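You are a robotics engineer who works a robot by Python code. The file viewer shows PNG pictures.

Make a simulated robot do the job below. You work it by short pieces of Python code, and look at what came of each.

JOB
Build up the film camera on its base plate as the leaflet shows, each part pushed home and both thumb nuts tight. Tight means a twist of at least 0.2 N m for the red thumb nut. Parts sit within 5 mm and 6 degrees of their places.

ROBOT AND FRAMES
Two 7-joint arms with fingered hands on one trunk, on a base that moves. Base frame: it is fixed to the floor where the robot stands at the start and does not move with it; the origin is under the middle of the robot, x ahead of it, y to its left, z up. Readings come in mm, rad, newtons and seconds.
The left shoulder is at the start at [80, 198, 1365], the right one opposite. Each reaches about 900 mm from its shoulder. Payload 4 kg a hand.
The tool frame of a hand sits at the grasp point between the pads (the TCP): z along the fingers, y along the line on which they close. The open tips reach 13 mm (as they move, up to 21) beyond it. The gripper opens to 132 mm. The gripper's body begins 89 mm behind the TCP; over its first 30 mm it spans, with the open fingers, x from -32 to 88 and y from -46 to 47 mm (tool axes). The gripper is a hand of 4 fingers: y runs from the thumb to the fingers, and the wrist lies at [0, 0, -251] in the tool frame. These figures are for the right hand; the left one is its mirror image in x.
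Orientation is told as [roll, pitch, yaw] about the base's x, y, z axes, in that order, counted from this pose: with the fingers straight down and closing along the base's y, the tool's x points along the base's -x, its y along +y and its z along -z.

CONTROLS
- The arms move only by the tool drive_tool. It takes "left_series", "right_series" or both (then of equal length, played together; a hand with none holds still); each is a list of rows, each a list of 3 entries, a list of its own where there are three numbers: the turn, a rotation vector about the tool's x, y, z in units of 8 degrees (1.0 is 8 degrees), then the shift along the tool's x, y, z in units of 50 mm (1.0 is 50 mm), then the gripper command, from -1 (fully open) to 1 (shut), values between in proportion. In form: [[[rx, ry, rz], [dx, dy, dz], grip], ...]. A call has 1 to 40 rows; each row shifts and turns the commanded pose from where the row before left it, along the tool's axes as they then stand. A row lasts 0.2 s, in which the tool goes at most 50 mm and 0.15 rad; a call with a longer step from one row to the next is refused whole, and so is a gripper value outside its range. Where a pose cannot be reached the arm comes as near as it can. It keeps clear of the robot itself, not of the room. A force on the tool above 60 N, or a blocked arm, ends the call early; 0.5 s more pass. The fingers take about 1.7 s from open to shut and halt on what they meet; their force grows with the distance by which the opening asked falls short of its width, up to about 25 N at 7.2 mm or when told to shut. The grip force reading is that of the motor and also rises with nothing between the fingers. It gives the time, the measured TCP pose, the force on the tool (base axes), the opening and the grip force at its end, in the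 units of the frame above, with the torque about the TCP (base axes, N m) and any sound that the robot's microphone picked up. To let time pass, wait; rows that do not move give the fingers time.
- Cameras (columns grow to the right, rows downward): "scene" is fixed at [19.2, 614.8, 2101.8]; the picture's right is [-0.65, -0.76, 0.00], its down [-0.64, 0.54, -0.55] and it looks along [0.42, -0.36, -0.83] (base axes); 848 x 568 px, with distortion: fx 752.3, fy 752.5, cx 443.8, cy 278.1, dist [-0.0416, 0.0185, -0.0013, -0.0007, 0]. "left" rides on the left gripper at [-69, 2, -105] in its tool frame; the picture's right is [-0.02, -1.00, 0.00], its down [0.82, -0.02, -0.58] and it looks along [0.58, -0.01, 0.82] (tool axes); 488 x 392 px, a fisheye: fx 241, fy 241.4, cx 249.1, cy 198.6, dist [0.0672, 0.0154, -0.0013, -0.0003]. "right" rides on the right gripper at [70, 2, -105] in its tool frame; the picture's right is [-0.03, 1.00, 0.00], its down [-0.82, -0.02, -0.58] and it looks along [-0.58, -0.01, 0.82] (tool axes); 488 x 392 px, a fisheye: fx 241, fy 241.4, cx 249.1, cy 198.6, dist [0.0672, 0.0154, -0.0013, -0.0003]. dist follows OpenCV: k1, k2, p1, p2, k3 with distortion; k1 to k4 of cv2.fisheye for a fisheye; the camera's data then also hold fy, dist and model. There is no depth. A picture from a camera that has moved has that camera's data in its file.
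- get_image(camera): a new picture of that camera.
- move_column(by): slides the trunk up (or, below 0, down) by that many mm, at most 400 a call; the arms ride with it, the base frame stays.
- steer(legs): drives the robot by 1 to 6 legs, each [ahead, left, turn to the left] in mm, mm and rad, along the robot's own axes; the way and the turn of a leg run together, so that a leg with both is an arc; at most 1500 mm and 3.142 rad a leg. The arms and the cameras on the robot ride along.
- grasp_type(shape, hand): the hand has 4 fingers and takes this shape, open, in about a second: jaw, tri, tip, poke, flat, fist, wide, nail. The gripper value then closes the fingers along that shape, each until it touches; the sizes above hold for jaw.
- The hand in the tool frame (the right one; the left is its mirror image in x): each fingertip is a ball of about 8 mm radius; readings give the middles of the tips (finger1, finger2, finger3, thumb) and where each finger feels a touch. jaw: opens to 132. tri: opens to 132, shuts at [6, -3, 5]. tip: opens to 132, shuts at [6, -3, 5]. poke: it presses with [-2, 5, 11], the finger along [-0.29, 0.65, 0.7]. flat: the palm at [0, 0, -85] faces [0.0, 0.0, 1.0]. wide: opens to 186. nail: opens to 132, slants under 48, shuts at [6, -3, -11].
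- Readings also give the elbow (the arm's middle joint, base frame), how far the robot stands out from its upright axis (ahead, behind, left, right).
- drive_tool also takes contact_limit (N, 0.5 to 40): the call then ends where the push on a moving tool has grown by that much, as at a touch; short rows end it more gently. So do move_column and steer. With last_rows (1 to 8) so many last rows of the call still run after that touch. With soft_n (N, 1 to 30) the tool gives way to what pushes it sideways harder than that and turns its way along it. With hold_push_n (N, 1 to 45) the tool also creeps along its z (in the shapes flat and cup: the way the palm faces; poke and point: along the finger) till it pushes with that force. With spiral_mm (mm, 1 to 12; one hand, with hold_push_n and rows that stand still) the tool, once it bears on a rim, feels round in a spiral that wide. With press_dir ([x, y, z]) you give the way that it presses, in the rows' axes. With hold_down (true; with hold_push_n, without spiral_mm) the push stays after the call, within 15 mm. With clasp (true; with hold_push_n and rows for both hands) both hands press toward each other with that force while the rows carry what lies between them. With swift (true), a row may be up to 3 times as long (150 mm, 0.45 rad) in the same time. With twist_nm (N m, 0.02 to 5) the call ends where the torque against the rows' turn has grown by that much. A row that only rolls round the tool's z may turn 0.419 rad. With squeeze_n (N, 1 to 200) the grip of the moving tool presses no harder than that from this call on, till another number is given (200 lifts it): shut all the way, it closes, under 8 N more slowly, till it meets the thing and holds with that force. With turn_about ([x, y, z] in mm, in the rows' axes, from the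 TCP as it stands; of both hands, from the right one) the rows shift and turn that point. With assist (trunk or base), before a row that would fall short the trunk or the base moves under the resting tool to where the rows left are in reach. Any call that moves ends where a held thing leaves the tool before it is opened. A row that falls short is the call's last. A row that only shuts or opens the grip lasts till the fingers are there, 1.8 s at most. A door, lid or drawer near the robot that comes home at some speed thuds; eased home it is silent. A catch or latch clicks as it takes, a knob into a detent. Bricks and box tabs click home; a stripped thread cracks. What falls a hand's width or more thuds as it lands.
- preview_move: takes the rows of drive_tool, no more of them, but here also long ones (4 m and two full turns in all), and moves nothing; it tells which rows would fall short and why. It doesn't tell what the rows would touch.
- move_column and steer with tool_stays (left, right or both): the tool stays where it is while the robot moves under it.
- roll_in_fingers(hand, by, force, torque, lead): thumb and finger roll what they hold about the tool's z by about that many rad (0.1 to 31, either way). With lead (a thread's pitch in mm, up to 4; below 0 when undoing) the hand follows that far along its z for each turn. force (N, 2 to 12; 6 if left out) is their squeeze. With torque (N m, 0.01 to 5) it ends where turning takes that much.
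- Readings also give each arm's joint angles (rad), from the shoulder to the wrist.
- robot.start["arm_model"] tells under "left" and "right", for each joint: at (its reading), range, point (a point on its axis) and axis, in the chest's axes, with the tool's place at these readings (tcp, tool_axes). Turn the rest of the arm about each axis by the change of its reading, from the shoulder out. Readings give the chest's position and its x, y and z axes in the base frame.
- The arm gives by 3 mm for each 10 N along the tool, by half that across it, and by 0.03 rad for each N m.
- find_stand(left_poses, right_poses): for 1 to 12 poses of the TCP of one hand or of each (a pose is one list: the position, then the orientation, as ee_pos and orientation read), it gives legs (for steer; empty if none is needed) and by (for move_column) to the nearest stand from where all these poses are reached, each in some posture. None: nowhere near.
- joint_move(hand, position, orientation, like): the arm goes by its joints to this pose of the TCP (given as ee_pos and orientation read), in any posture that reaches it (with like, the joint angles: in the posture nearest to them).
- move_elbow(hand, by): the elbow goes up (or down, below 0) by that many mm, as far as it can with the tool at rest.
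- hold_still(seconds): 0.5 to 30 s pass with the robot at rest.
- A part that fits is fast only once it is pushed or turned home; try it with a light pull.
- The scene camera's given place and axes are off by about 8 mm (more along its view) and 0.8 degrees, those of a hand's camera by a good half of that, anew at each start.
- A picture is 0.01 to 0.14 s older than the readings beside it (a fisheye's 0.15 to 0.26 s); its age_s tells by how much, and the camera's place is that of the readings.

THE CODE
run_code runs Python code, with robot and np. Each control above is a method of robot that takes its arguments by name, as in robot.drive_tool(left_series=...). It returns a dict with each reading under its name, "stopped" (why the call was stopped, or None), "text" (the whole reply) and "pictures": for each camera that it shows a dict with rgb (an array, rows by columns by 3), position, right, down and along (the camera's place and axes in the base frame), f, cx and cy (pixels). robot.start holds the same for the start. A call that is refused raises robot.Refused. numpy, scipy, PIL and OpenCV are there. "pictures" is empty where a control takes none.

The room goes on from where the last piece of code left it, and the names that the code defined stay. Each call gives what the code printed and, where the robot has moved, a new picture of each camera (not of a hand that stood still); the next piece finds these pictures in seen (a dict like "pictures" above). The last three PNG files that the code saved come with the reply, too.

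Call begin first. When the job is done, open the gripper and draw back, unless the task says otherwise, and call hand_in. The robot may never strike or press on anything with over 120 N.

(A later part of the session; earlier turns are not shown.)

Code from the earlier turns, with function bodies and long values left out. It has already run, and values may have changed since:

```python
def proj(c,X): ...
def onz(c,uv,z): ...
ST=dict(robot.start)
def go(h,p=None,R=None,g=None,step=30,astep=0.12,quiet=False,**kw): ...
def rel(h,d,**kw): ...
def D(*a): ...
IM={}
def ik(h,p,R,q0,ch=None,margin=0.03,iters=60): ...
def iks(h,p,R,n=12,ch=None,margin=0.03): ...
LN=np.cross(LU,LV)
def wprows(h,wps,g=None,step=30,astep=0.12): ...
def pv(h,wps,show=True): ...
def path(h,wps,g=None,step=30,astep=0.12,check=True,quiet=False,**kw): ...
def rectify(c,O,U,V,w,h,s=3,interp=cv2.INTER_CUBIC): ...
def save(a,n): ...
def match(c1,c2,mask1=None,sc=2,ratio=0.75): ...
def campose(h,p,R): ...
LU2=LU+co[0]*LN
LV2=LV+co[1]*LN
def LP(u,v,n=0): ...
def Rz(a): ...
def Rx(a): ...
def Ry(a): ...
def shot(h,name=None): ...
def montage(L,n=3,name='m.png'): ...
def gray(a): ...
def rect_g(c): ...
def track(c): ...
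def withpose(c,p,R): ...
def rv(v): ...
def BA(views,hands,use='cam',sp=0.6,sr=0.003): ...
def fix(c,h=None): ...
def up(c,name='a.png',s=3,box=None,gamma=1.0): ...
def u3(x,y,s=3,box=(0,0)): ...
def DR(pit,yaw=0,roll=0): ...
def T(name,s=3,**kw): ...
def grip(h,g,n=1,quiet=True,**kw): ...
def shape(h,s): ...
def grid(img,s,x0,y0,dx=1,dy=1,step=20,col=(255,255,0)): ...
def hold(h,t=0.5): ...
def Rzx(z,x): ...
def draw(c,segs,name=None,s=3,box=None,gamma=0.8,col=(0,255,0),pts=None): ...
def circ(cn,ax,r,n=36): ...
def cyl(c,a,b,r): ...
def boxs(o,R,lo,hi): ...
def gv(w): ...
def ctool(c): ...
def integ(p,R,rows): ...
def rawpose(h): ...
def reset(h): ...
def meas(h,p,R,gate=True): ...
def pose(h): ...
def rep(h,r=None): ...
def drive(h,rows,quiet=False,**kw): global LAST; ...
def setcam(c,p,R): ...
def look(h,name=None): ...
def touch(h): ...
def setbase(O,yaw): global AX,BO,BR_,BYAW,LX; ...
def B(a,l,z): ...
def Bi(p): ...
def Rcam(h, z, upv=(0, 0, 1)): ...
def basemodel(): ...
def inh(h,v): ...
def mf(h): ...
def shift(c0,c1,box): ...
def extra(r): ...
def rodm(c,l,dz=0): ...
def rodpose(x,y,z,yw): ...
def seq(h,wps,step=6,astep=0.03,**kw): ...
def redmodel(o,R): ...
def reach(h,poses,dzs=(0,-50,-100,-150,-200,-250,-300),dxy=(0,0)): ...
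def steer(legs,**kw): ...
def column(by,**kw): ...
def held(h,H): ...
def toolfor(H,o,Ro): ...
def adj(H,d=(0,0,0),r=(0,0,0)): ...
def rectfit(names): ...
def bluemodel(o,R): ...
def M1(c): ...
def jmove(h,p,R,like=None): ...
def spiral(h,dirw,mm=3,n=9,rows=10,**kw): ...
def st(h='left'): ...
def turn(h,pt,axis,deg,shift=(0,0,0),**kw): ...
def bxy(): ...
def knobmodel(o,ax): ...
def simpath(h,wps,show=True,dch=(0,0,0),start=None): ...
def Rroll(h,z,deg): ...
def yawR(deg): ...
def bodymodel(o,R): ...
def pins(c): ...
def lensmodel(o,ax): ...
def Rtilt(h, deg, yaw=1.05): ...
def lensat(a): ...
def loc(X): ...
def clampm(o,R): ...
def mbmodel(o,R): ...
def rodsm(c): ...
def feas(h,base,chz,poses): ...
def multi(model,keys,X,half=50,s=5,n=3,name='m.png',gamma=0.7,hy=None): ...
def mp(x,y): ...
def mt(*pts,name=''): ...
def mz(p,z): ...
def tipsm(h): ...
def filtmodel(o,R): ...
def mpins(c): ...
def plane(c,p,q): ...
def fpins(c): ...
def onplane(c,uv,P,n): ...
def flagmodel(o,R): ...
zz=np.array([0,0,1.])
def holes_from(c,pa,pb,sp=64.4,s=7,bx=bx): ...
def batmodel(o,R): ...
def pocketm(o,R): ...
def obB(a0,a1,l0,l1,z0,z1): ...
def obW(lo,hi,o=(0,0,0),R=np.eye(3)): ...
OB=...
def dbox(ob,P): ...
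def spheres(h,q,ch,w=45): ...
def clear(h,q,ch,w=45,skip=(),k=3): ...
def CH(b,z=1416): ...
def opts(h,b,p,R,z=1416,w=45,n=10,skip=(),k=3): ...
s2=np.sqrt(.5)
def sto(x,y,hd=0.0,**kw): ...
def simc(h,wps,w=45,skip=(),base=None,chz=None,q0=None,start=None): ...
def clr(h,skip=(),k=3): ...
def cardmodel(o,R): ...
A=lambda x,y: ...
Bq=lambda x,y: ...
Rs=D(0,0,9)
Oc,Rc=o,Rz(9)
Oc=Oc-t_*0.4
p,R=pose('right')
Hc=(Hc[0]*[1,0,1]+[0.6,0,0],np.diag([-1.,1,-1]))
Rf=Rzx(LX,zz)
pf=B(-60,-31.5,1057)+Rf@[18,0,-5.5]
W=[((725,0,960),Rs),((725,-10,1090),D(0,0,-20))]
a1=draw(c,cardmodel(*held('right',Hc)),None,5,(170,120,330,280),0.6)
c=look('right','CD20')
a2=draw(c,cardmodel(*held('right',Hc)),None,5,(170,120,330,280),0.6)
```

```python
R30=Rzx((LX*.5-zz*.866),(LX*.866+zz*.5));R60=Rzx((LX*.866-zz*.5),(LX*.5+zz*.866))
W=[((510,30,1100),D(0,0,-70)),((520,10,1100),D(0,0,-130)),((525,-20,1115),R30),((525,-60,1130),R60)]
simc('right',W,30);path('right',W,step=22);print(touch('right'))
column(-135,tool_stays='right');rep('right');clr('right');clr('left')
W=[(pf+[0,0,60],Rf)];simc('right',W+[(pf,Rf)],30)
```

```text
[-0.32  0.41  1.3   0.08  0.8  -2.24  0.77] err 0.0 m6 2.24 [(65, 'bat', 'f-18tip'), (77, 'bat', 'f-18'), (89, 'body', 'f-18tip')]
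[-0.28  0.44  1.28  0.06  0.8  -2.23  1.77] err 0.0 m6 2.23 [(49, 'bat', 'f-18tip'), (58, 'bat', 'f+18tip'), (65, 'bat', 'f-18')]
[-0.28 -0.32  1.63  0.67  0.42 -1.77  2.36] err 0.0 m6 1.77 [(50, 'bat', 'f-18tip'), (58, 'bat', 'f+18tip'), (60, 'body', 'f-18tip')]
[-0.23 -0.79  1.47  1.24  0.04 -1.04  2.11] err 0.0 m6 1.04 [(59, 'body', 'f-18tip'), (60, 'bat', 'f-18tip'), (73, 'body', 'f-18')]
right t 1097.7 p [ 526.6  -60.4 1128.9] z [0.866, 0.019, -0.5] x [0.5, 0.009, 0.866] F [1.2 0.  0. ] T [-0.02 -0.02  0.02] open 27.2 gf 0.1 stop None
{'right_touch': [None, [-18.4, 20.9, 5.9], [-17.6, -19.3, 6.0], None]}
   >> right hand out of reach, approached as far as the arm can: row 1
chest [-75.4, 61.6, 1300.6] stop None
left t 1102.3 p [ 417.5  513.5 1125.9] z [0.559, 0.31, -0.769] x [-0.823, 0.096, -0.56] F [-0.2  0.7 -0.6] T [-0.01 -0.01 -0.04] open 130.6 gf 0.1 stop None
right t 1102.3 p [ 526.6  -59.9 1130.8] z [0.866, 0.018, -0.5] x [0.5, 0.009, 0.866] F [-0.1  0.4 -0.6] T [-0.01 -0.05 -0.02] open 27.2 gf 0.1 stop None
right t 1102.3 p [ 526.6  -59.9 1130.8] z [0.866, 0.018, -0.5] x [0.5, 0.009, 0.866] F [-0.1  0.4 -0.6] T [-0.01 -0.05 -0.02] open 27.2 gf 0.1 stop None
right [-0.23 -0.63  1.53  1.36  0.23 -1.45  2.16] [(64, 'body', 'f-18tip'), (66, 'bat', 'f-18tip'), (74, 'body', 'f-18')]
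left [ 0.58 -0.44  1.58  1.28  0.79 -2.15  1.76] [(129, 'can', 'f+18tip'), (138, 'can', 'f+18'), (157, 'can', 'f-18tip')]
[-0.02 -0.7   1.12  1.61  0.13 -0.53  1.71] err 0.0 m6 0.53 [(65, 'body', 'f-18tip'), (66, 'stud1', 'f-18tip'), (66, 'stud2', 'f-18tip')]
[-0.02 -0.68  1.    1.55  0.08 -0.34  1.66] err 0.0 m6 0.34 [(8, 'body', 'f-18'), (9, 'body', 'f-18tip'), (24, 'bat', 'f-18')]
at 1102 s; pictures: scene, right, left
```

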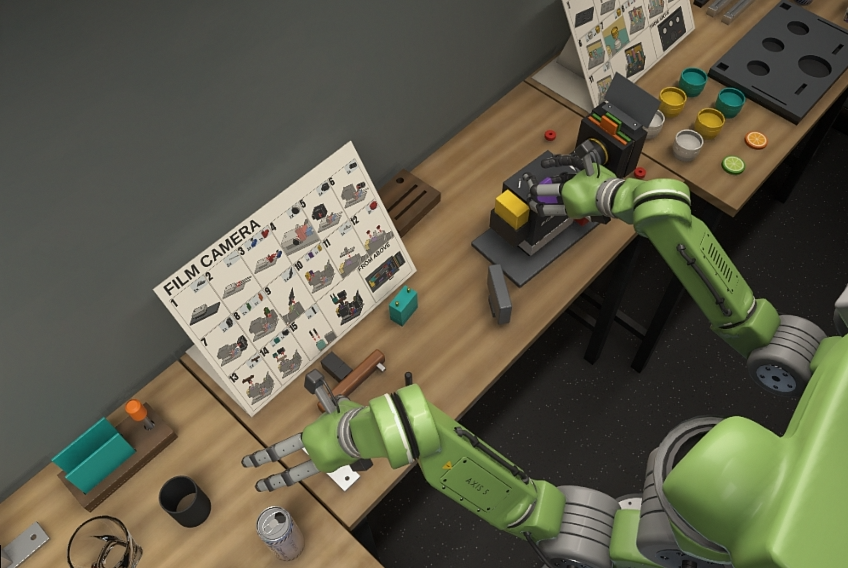

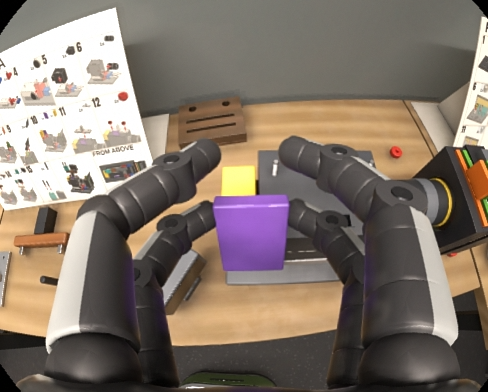

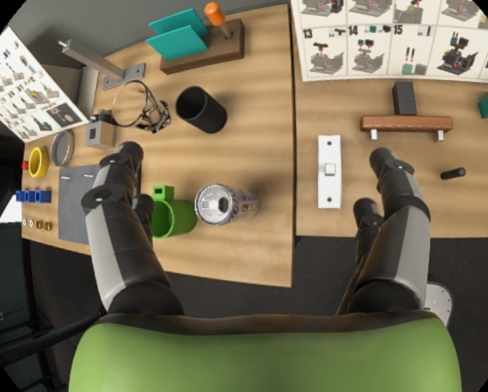

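```python
from scipy.optimize import least_squares
c=look('right','CD21');p,R=pose('right')
def Hpiv(H,th,d=(0,0,0),pv_=np.array([-18,0,5.8])):
    M=rv(np.array([0,np.radians(th),0]));return (pv_+M@(H[0]-pv_)+np.array(d,float),M@H[1])
PL=np.array([[-27.8,0,-9],[-27.8,0,0],[27.8,0,0]])
def vv(H): return (proj(c,(p+R@H[0])+PL@(R@H[1]).T)[:,1])*5
def prof(k):
    im=IM[k]['rgb'][:,240:262].astype(float).mean(1);return im
import matplotlib
for k in['CD17','CD18','CD20','CD21']:
    im=prof(k);s_=im[:,2]-im[:,1];print(k,np.round(s_[190:204]).astype(int),np.round(im[200:210].sum(1)).astype(int),np.round(s_[266:277]).astype(int))
for th in(0,2,4,-2,-4): print(th,vv(Hpiv(Hc,th))-vv(Hc))
print(vv(Hpiv(Hc,0,(-1,0,0)))-vv(Hc),vv(Hpiv(Hc,0,(0,0,1)))-vv(Hc),vv(Hc)/5)
```

```text
Traceback (most recent call last):
  File "code222", line 9, in <module>
    import matplotlib
ModuleNotFoundError: No module named 'matplotlib'
at 1103 s; pictures: scene
```

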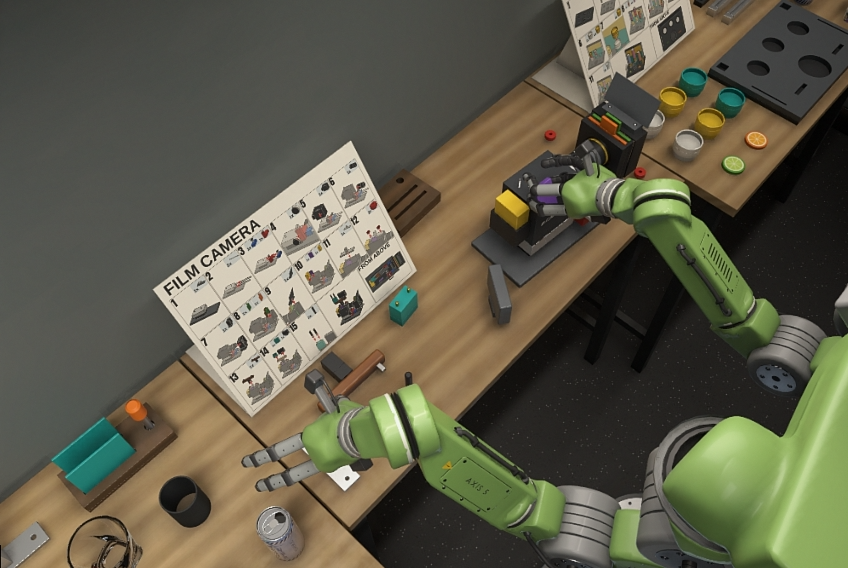

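```python
for k in['CD17','CD18','CD20','CD21']:
    im=prof(k);s_=im[:,2]-im[:,1];print(k,np.round(s_[190:200]).astype(int),np.round(im[200:210].sum(1)).astype(int),np.round(s_[266:277]).astype(int))
for th in(2,4,-2,-4): print(th,vv(Hpiv(Hc,th))-vv(Hc))
print(vv(Hpiv(Hc,0,(-1,0,0)))-vv(Hc),vv(Hpiv(Hc,0,(0,0,1)))-vv(Hc),vv(Hc)/5)
montage([draw(IM[k],[],None,6,(200,180,305,290),0.7) for k in['CD17','CD21']],2)
```

```text
CD17 [-13 -12  -6   8  24  35  40  40  40  41] [219 221 257 336 336 266 231 227 222 209] [33 35 37 38 38 35 24 11  0 -6 -8]
CD18 [-10  -9  -7  -2   8  23  36  42  44  44] [224 224 221 231 250 283 325 248 219 212] [ 37  39  40  37  25   6  -9 -16 -18 -18 -18]
CD20 [-31 -31 -31 -27 -14   9  33  47  52  52] [250 249 247 248 285 347 394 375 330 312] [ 85  86  83  72  41  -1 -32 -44 -47 -47 -46]
CD21 [-103 -104 -102  -91  -57    1   60   95  105  106] [476 473 468 464 527 610 598 532 478 461] [80 80 79 68 46 21  5 -1 -2 -1 -1]
2 [ 0.74  3.34 -8.89]
4 [  1.6    6.73 -17.94]
-2 [-0.62 -3.27  8.73]
-4 [-1.13 -6.48 17.29]
[7.53 7.73 4.53] [-5.18 -5.81 -5.95] [194.85 204.79 271.59]
at 1103 s; pictures: m.png
```

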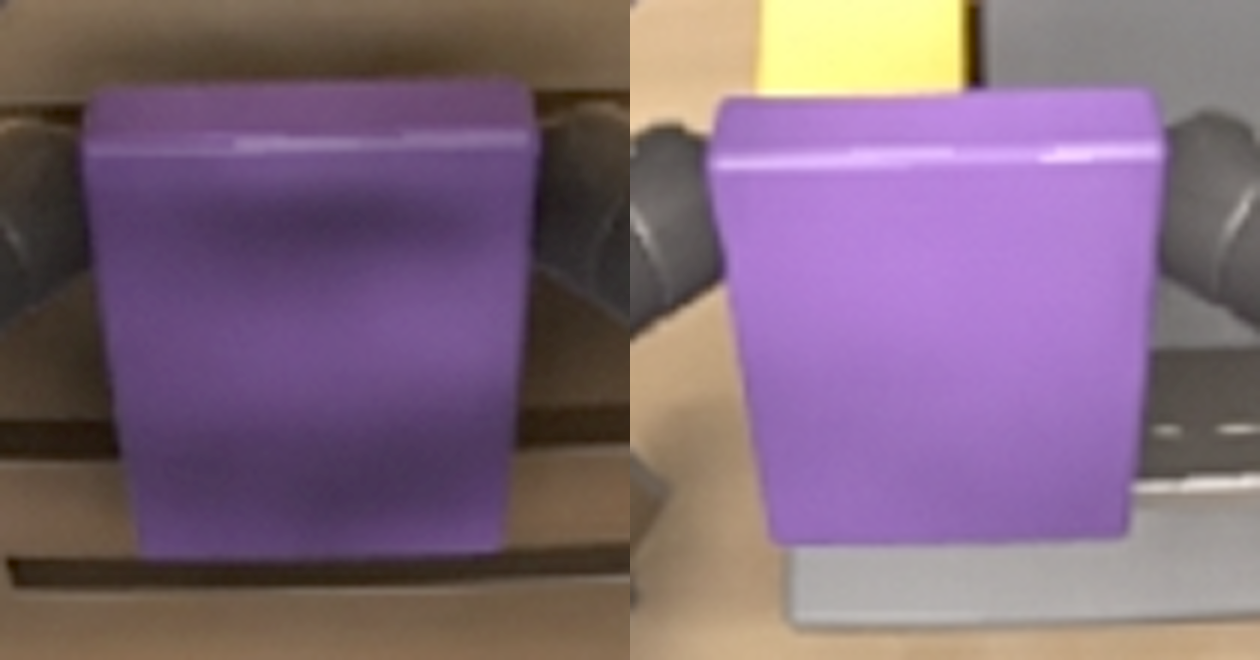

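```python
Hc2=Hpiv(Hc,3.6,(-0.4,0,0))
Rcf=np.column_stack([-zz,AX,-LX]);print(np.linalg.det(Rcf))
def cardpose(zb,a=-60,l=-31.55): return toolfor(Hc2,B(a,l-4.5,zb+27.8),Rcf)
def slotm(a=-60,l=-31.55,z=1039.6): 
    P=[B(a-20,l-5.25,z),B(a+20,l-5.25,z),B(a+20,l+5.25,z),B(a-20,l+5.25,z)];return [[P[i],P[(i+1)%4]] for i in range(4)]+[[B(-119,-45.3,z),B(-1,-45.3,z)]]
W=[cardpose(1075,l=-60)];simc('right',W,30);path('right',W,step=20);c=look('right','CD22')
W=[cardpose(1066,l=-10)];simc('right',W,30);path('right',W,step=20);c=look('right','CD23')
montage([draw(IM[k],slotm(),None,4,(150,150,350,340),0.6) for k in['CD22','CD23']],2)
```

```text
1.0
[-0.02 -0.81  1.17  1.71  0.16 -0.66  1.74] err 0.0 m6 0.66 [(67, 'body', 'f-18tip'), (69, 'bat', 'f-18tip'), (76, 'body', 'f-18')]
right t 1104.6 p [ 510.4 -126.2 1139.8] z [0.998, 0.018, -0.063] x [0.063, -0.0, 0.998] F [0.  0.4 0.1] T [0.01 0.01 0.03] open 27.2 gf 0.0 stop None
[-0.02 -0.62  1.15  1.51  0.16 -0.63  1.74] err 0.0 m6 0.63 [(52, 'stud1', 'f-18tip'), (52, 'stud2', 'f-18tip'), (58, 'stud1', 'f-18')]
right t 1106.2 p [ 560.3 -125.5 1130.4] z [0.998, 0.018, -0.062] x [0.062, 0.002, 0.998] F [-0.2 -1.  -1. ] T [0.02 0.01 0.  ] open 27.2 gf 0.1 stop None
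at 1107 s; pictures: scene, right, m.png
```

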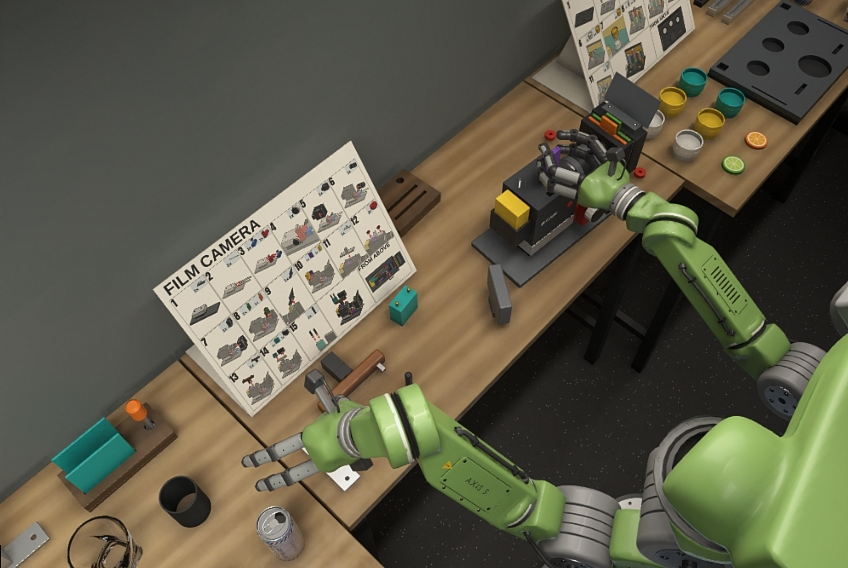

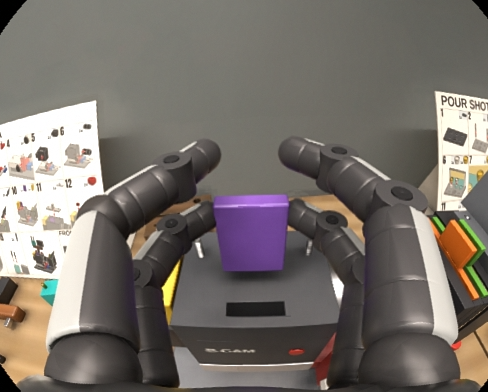

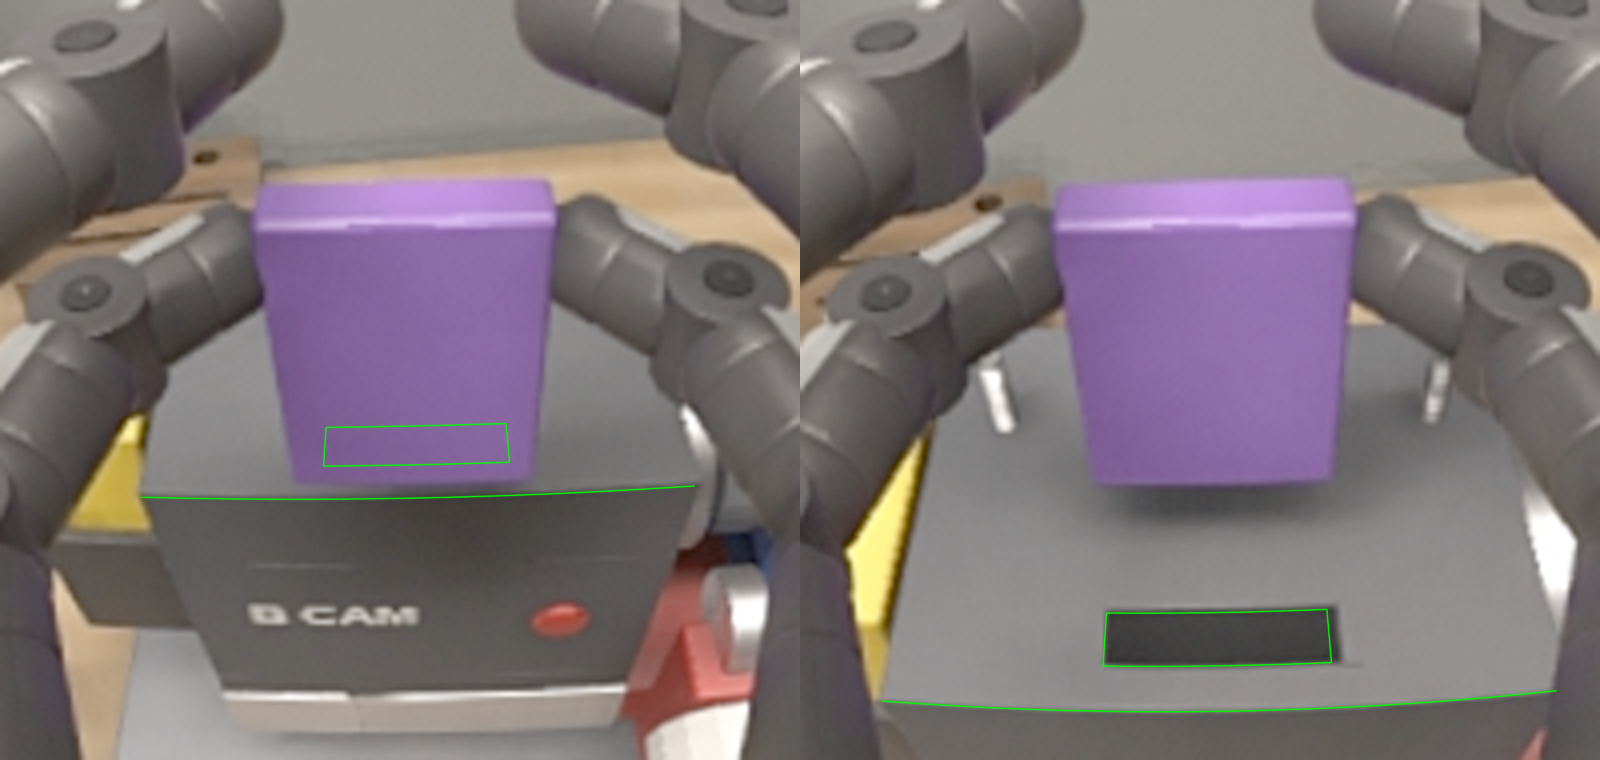

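```python
c=IM['CD23'];S_=np.array([Bi(onz(c,u3(x-800,y,4,(150,150)),1039.6)) for x,y in[(1105,608),(1337,605),(1343,662),(1103,666)]]);print(S_,S_.mean(0))
sa,sl=S_.mean(0)[:2]
path('right',[cardpose(1055,sa,sl),cardpose(1043.5,sa,sl)],step=12);go('right',*cardpose(1043.5,sa,sl))
c=look('right','CD24');o,Ro=held('right',Hc2);print(Bi(o))
montage([draw(c,[],None,8,(200,230,305,300),0.6),draw(c,slotm(sa,sl)+cardmodel(o,Ro),None,8,(200,230,305,300),0.6)],2)
```

```text
[[ -80.23  -25.38 1039.6 ]
 [ -37.99  -25.61 1039.6 ]
 [ -37.89  -36.91 1039.6 ]
 [ -79.9   -36.89 1039.6 ]] [ -59.   -31.2 1039.6]
right t 1108.0 p [ 538.9 -126.7 1108.4] z [0.998, 0.018, -0.062] x [0.062, 0.002, 0.998] F [-0.1 -0.7 -1.3] T [ 0.01 -0.01 -0.03] open 27.2 gf 0.0 stop None
right t 1108.6 p [ 538.9 -126.8 1108.4] z [0.998, 0.019, -0.063] x [0.063, 0.001, 0.998] F [-0.2 -0.6 -0.9] T [-0.02  0.02  0.  ] open 27.2 gf 0.1 stop None
[ -59.4   -35.62 1071.48]
at 1109 s; pictures: scene, right, m.png
```

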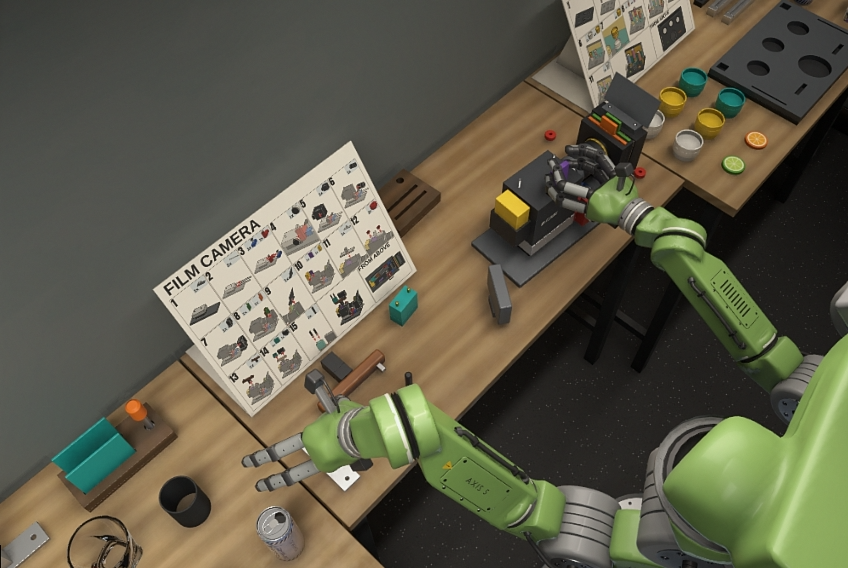

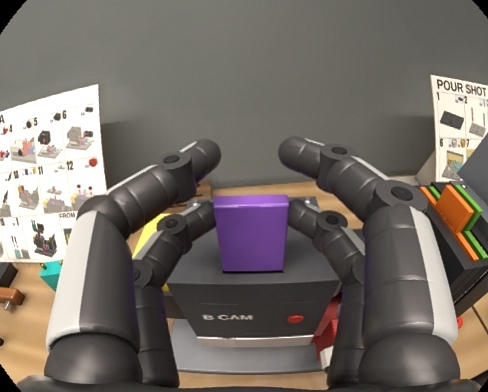

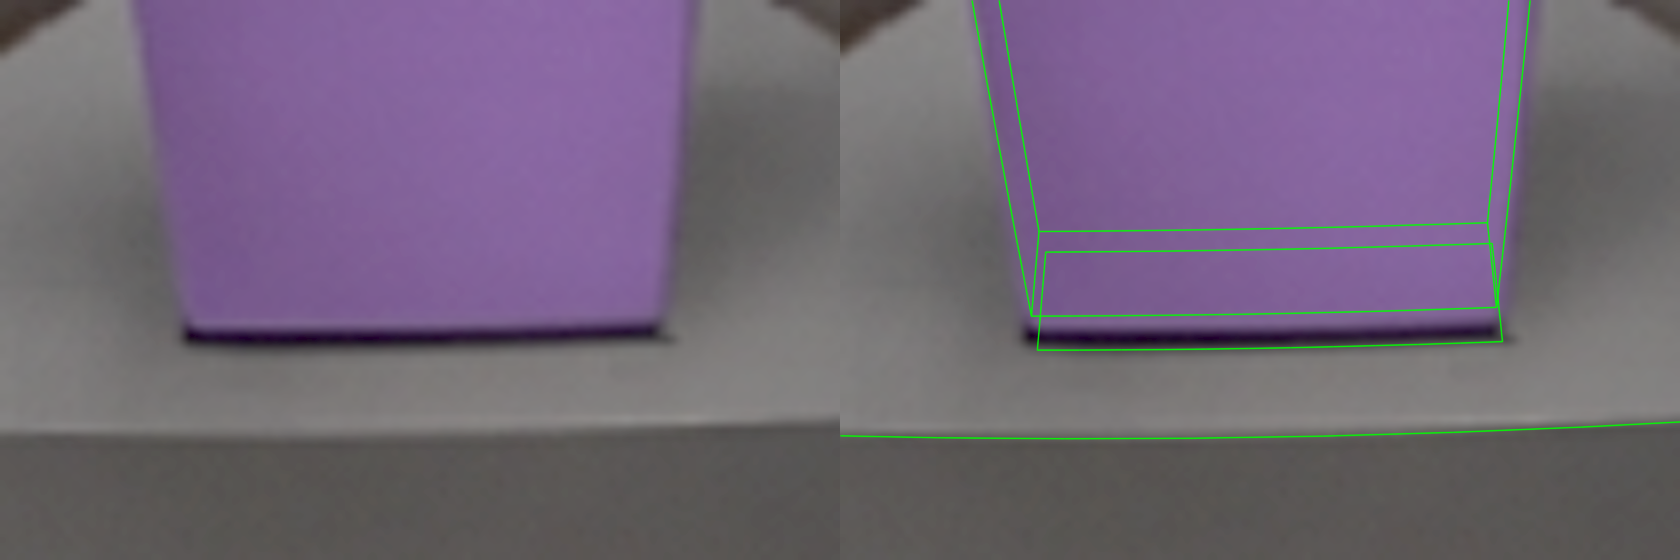

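```python
sa2,sl2=sa-0.5,sl+1.2
go('right',*cardpose(1043,sa2,sl2),quiet=True)
go('right',*cardpose(1030,sa2,sl2),step=1.5,contact_limit=2.5);mf('right')
c=look('right','CD25');o,Ro=held('right',Hc2);print(Bi(o)-[0,0,27.8],touch('right'))
montage([draw(c,[],None,6,(190,180,320,310),0.6),draw(c,slotm(sa,sl)+cardmodel(o,Ro),None,6,(190,180,320,310),0.6)],2)
```

```text
right t 1111.8 p [ 539.9 -126.3 1094.8] z [0.998, 0.019, -0.063] x [0.063, 0.001, 0.998] F [ 0.5 -0.6 -0.4] T [ 0.   -0.03 -0.01] open 27.2 gf 0.0 stop None
meanF [ 0.1  -0.04 -0.41] T [ 0.01  0.01 -0.01] B [ -59.6  -34.4 1094.8]
[ -59.73  -34.84 1030.01] {'right_touch': [None, [-17.9, 19.7, 6.0], [-17.9, -19.4, 6.0], None]}
at 1113 s; pictures: scene, right, m.png
```

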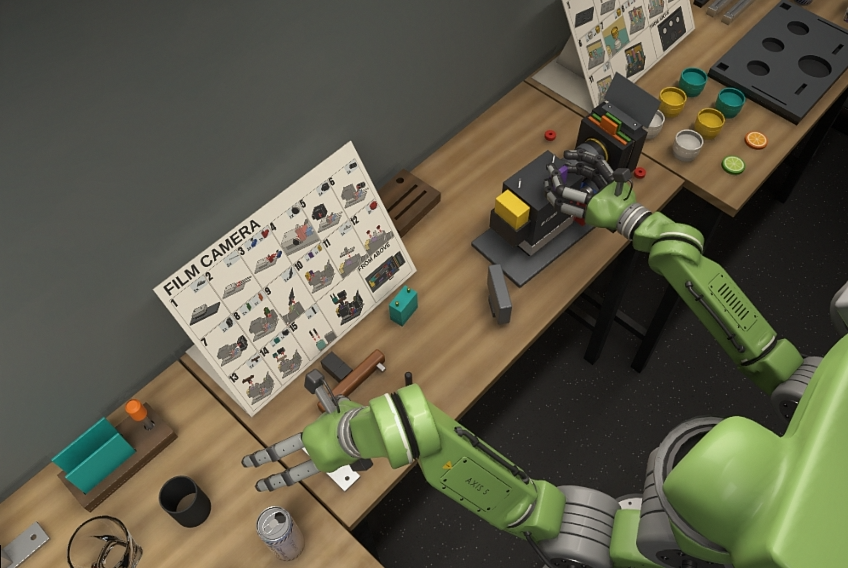

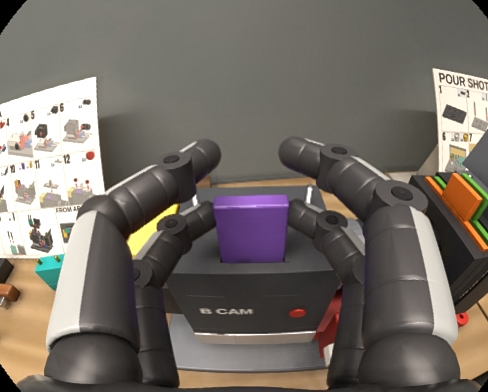

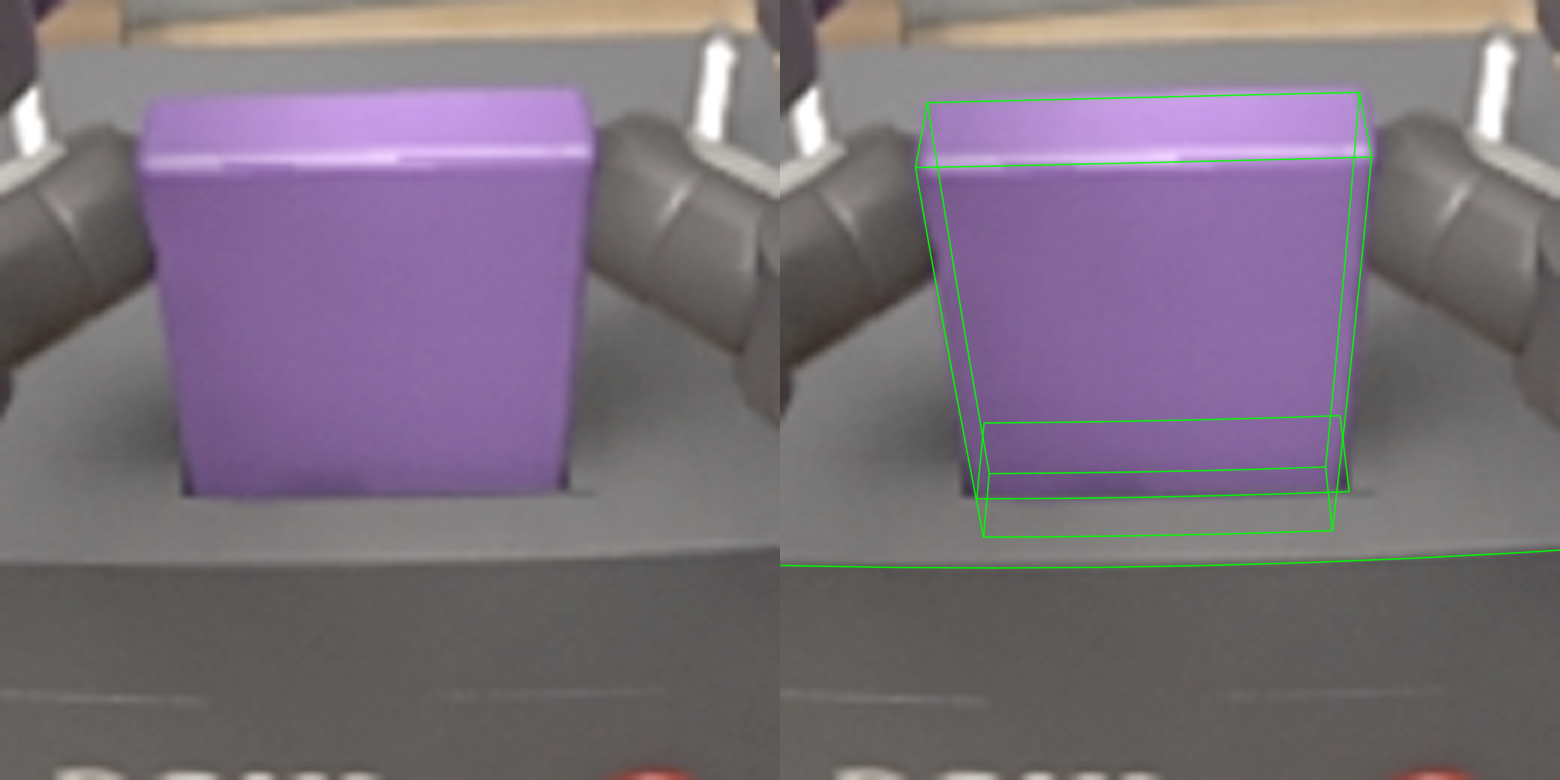

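```python
go('right',*cardpose(1004,sa2,sl2),step=2,contact_limit=3);mf('right')
c=look('right','CD26');o,Ro=held('right',Hc2);print(Bi(o)-[0,0,27.8],touch('right'))
montage([draw(c,[],None,6,(190,180,320,310),0.6),draw(c,slotm(sa,sl)+cardmodel(o,Ro),None,6,(190,180,320,310),0.6)],2)
```

```text
right t 1116.1 p [ 540.5 -125.9 1074.4] z [0.998, 0.017, -0.064] x [0.064, -0.0, 0.998] F [ 0.2 -0.1  2.5] T [ 0.01 -0.02  0.01] open 27.2 gf 0.1 stop stopped in row 14 (right hand): the force on the tool changed by as much as was asked; the commanded pose now lies on the row's line, as far along as the tool got
meanF [-0.04  1.19  1.72] T [ 0.01 -0.03  0.02] B [ -60.   -33.7 1074.4]
[ -59.79  -34.88 1009.62] {'right_touch': [None, [-18.1, 20.3, 6.3], [-17.8, -19.5, 6.3], None]}
at 1117 s; pictures: scene, right, m.png
```

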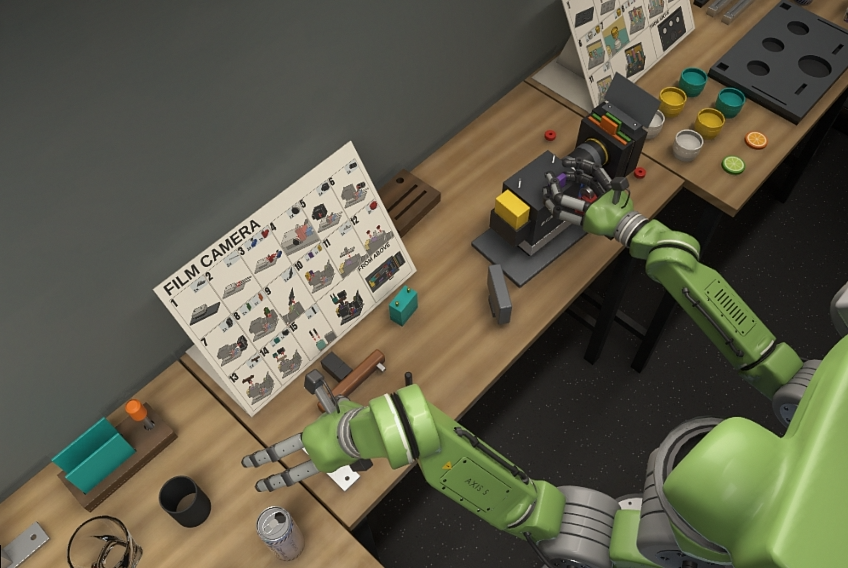

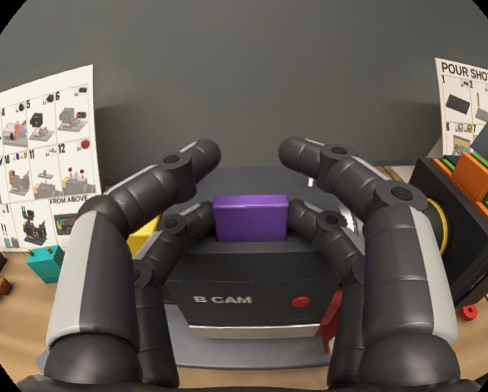

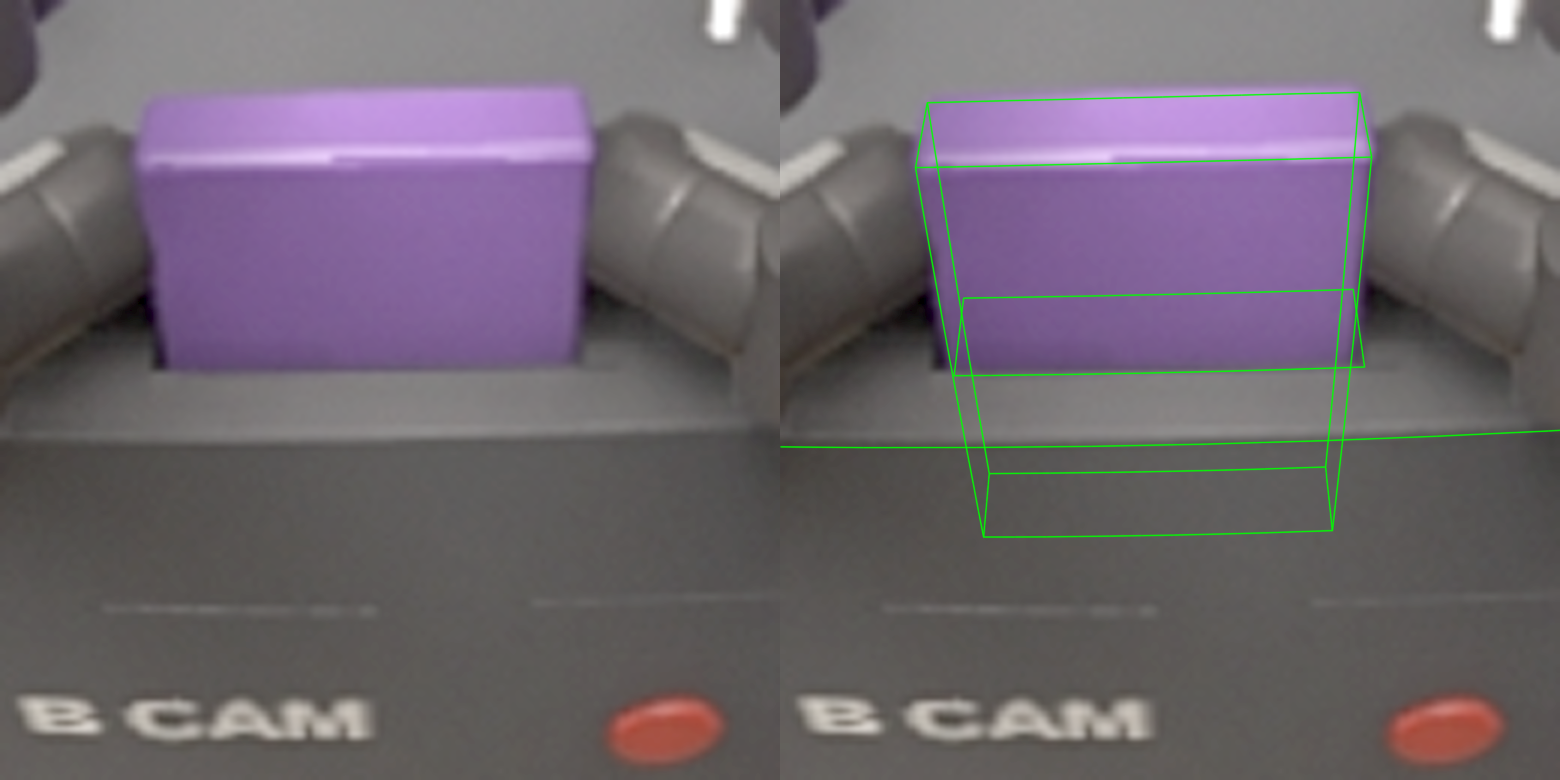

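```python
go('right',*cardpose(1004,sa2,sl2),step=1,contact_limit=6);mf('right');o,Ro=held('right',Hc2);print(Bi(o)-[0,0,27.8])
p,R=pose('right');go('right',p+[0,0,1],R,quiet=True);mf('right')
grip('right',gv(56),2,squeeze_n=200);rel('right',-LX*40+[0,0,15],step=10)
c=look('right','CD27');Ocard=B(sa-0.4,sl-4.5,1009.6+27.8)
draw(c,slotm(sa,sl)+cardmodel(Ocard,Rcf),'a.png',5,(170,130,340,290),0.6)
OB['card']=obB(-80,-38,-37,-25,1040,1066)
```

```text
right t 1118.6 p [ 539.3 -127.4 1071.9] z [0.998, 0.017, -0.057] x [0.057, -0.0, 0.998] F [-0.2 -0.4  6.7] T [-0.01 -0.03  0.02] open 27.2 gf 0.1 stop None
meanF [-0.09  0.42  7.01] T [-0.02 -0.01 -0.02] B [ -58.6  -35.  1071.9]
[ -58.61  -35.11 1007.1 ]
meanF [ 0.23 -0.14  6.29] T [ 0.   -0.07  0.  ] B [ -58.4  -35.2 1073. ]
right t 1124.7 p [ 499.  -128.  1086.9] z [0.998, 0.018, -0.06] x [0.06, -0.0, 0.998] F [-0.8 -0.1  0.5] T [-0.02  0.01  0.03] open 55.2 gf 0.0 stop None
at 1125 s; pictures: scene, right, a.png
```

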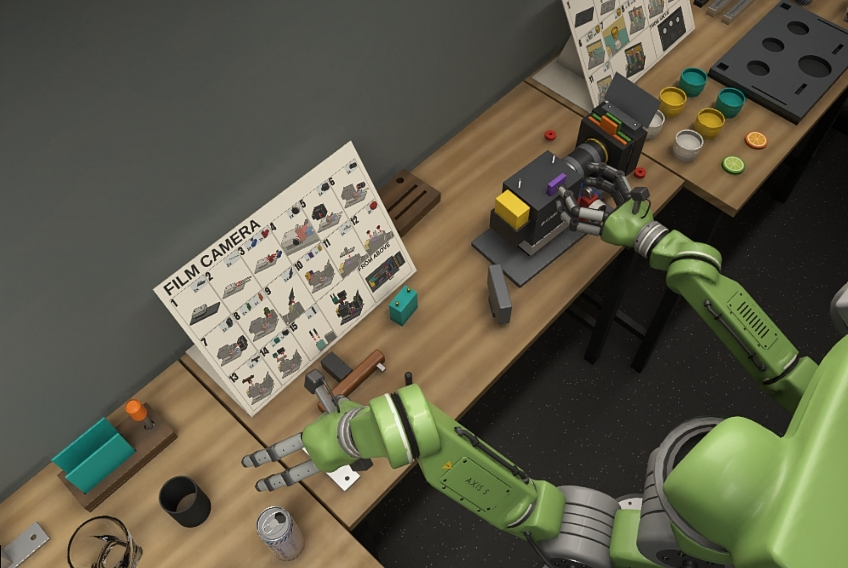

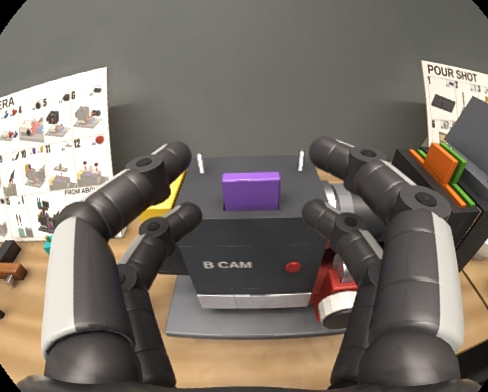

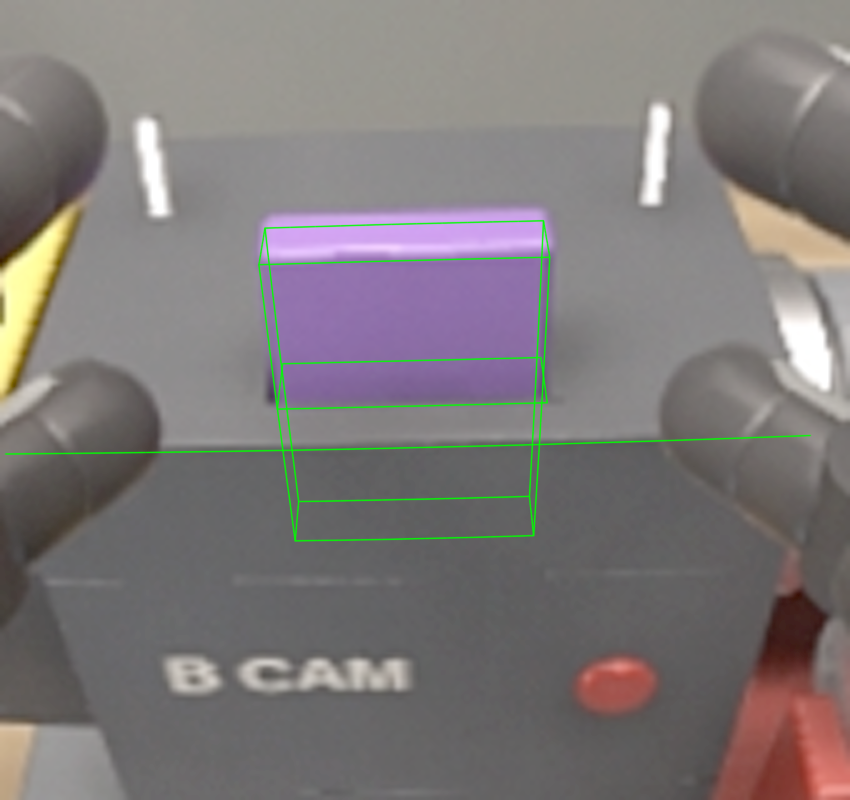

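```python
Rlf=Rzx(-LN,LV2)
def lfpose(u,v=35,d=142): return (LP(u,v,d)+Rlf@[69,-2,105],Rlf)
p,R=pose('left')
Rm=Rzx(-LN,LU2);Rm2=Rzx(-LN,-LU2)
print(np.round(R.T@Rm,1),np.round(R.T@Rm2,1))
for Rmm in(Rm,Rm2):
    simc('left',[((480,480,1100),Rzx(-LN,-LV2)),((500,450,1080),Rmm),((530,430,1060),Rlf),lfpose(100),lfpose(180),lfpose(260),lfpose(350)],130)
```

```text
[[-0.2  0.9 -0.4]
 [-1.  -0.3 -0.1]
 [-0.2  0.4  0.9]] [[ 0.2 -0.9 -0.4]
 [ 1.   0.3 -0.1]
 [ 0.2 -0.4  0.9]]
[ 0.64 -0.49  1.29  1.45  0.9  -1.54  1.61] err 0.0 m6 1.54 [(122, 'can', 'f+18'), (130, 'can', 'f+18tip'), (138, 'cup', 'f+18tip')]
[ 0.56 -0.77  1.63  1.14  0.8  -1.2   2.97] err 20.2 m6 1.20 [(87, 'can', 'f+18'), (88, 'can', 'f-18'), (99, 'can', 'f+18tip')]
[ 0.36 -0.86  1.63  0.66  1.74 -0.17  2.97] err 195.3 m6 0.17 [(14, 'can', 'cam'), (25, 'plate', 'cam'), (52, 'can', 'wrist')]
[ 0.29 -0.38  1.63  0.06  1.72 -0.09  2.97] err 181.8 m6 0.09 [(8, 'handle', 'cam'), (14, 'plate', 'cam'), (29, 'table', 'cam')]
[ 0.11 -0.12  1.56  0.06  2.83  0.54  1.6 ] err 123.7 m6 0.02 [(3, 'handle', 'cam'), (23, 'leaf', 'f+18tip'), (23, 'leaf', 'f-18tip')]
[-0.02 -0.1   1.54  0.08  2.72  0.57  1.74] err 6.3 m6 0.55 [(27, 'leaf', 'f+18tip'), (27, 'leaf', 'f-18tip'), (41, 'teal', 'f-18')]
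[-0.21  0.01  1.4   0.12  2.43  0.68  2.03] err 0.0 m6 0.60 [(29, 'leaf', 'f+18tip'), (29, 'leaf', 'f-18tip'), (30, 'teal', 'cam')]
[ 0.64 -0.49  1.29  1.45  0.9  -1.54  1.61] err 0.0 m6 1.54 [(122, 'can', 'f+18'), (130, 'can', 'f+18tip'), (138, 'cup', 'f+18tip')]
[ 0.53 -0.36  1.01  1.63  0.81 -1.53  0.14] err 0.0 m6 1.53 [(96, 'can', 'f+18'), (110, 'plate', 'f+18tip'), (112, 'plate', 'f-18tip')]
[ 0.43 -0.2   0.77  1.7   0.71 -1.49 -1.38] err 0.0 m6 1.49 [(94, 'can', 'f+18'), (101, 'can', 'f-18'), (104, 'plate', 'f-18tip')]
[ 0.33  0.2   0.47  1.24  0.5  -1.03 -1.54] err 0.0 m6 1.03 [(25, 'leaf', 'f+18tip'), (25, 'leaf', 'f-18tip'), (42, 'leaf', 'f+18')]
[ 0.16  0.15  0.49  1.28  0.31 -1.03 -1.33] err 0.0 m6 1.03 [(26, 'leaf', 'f+18tip'), (26, 'leaf', 'f-18tip'), (43, 'leaf', 'f+18')]
[-0.02  0.16  0.49  1.27  0.11 -1.04 -1.11] err 0.0 m6 1.03 [(28, 'leaf', 'f+18tip'), (28, 'leaf', 'f-18tip'), (41, 'teal', 'f-18')]
[-0.21  0.24  0.46  1.19 -0.08 -1.06 -0.88] err 0.0 m6 1.04 [(29, 'leaf', 'f+18tip'), (29, 'leaf', 'f-18tip'), (30, 'teal', 'cam')]
at 1125 s; pictures: none, as the robot has not moved
```

```python
go('right',B(-60,-25,1115),R60,g=gv(110));look('right','ST1')
go('right',B(-60,-90,1150),R60,quiet=True)
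path('left',[((480,480,1100),Rzx(-LN,-LV2)),((500,450,1080),Rm2),((530,430,1060),Rlf),lfpose(105,35,170)],quiet=True)
for i,u in enumerate([40,105,175,250,355]):
    go('left',*lfpose(u,35,136),contact_limit=4) if i==0 else go('left',*lfpose(u,35,136),step=20,quiet=True)
    look('left','LB%d'%i)
go('left',*lfpose(250,60,200))
montage([rectify(IM['LB%d'%i],LP(u-42,105),LU2,-LV2,84,105,6) for i,u in enumerate([40,105,175])],3,'m.png')
montage([rectify(IM['LB%d'%(i+3)],LP(u-62,105),LU2,-LV2,124,105,7) for i,u in enumerate([258,362])],2,'m2.png')
```

```text
right t 1126.6 p [ 549.4 -126.1 1114.2] z [0.865, 0.016, -0.501] x [0.501, 0.009, 0.866] F [ 0.4 -0.8  0.6] T [0.   0.03 0.01] open 110.2 gf 0.0 stop None
left t 1140.9 p [655.2 496.4 967. ] z [0.86, 0.11, -0.499] x [0.495, 0.064, 0.867] F [ 0.5 -0.6 -0.1] T [ 0.02 -0.03  0.  ] open 130.6 gf 0.0 stop None
left t 1150.6 p [ 636.3  282.5 1022.2] z [0.859, 0.11, -0.5] x [0.496, 0.064, 0.866] F [0.  0.9 0.3] T [ 0.02  0.02 -0.01] open 130.6 gf 0.1 stop None
at 1151 s; pictures: scene, right, left, m.png, m2.png
```

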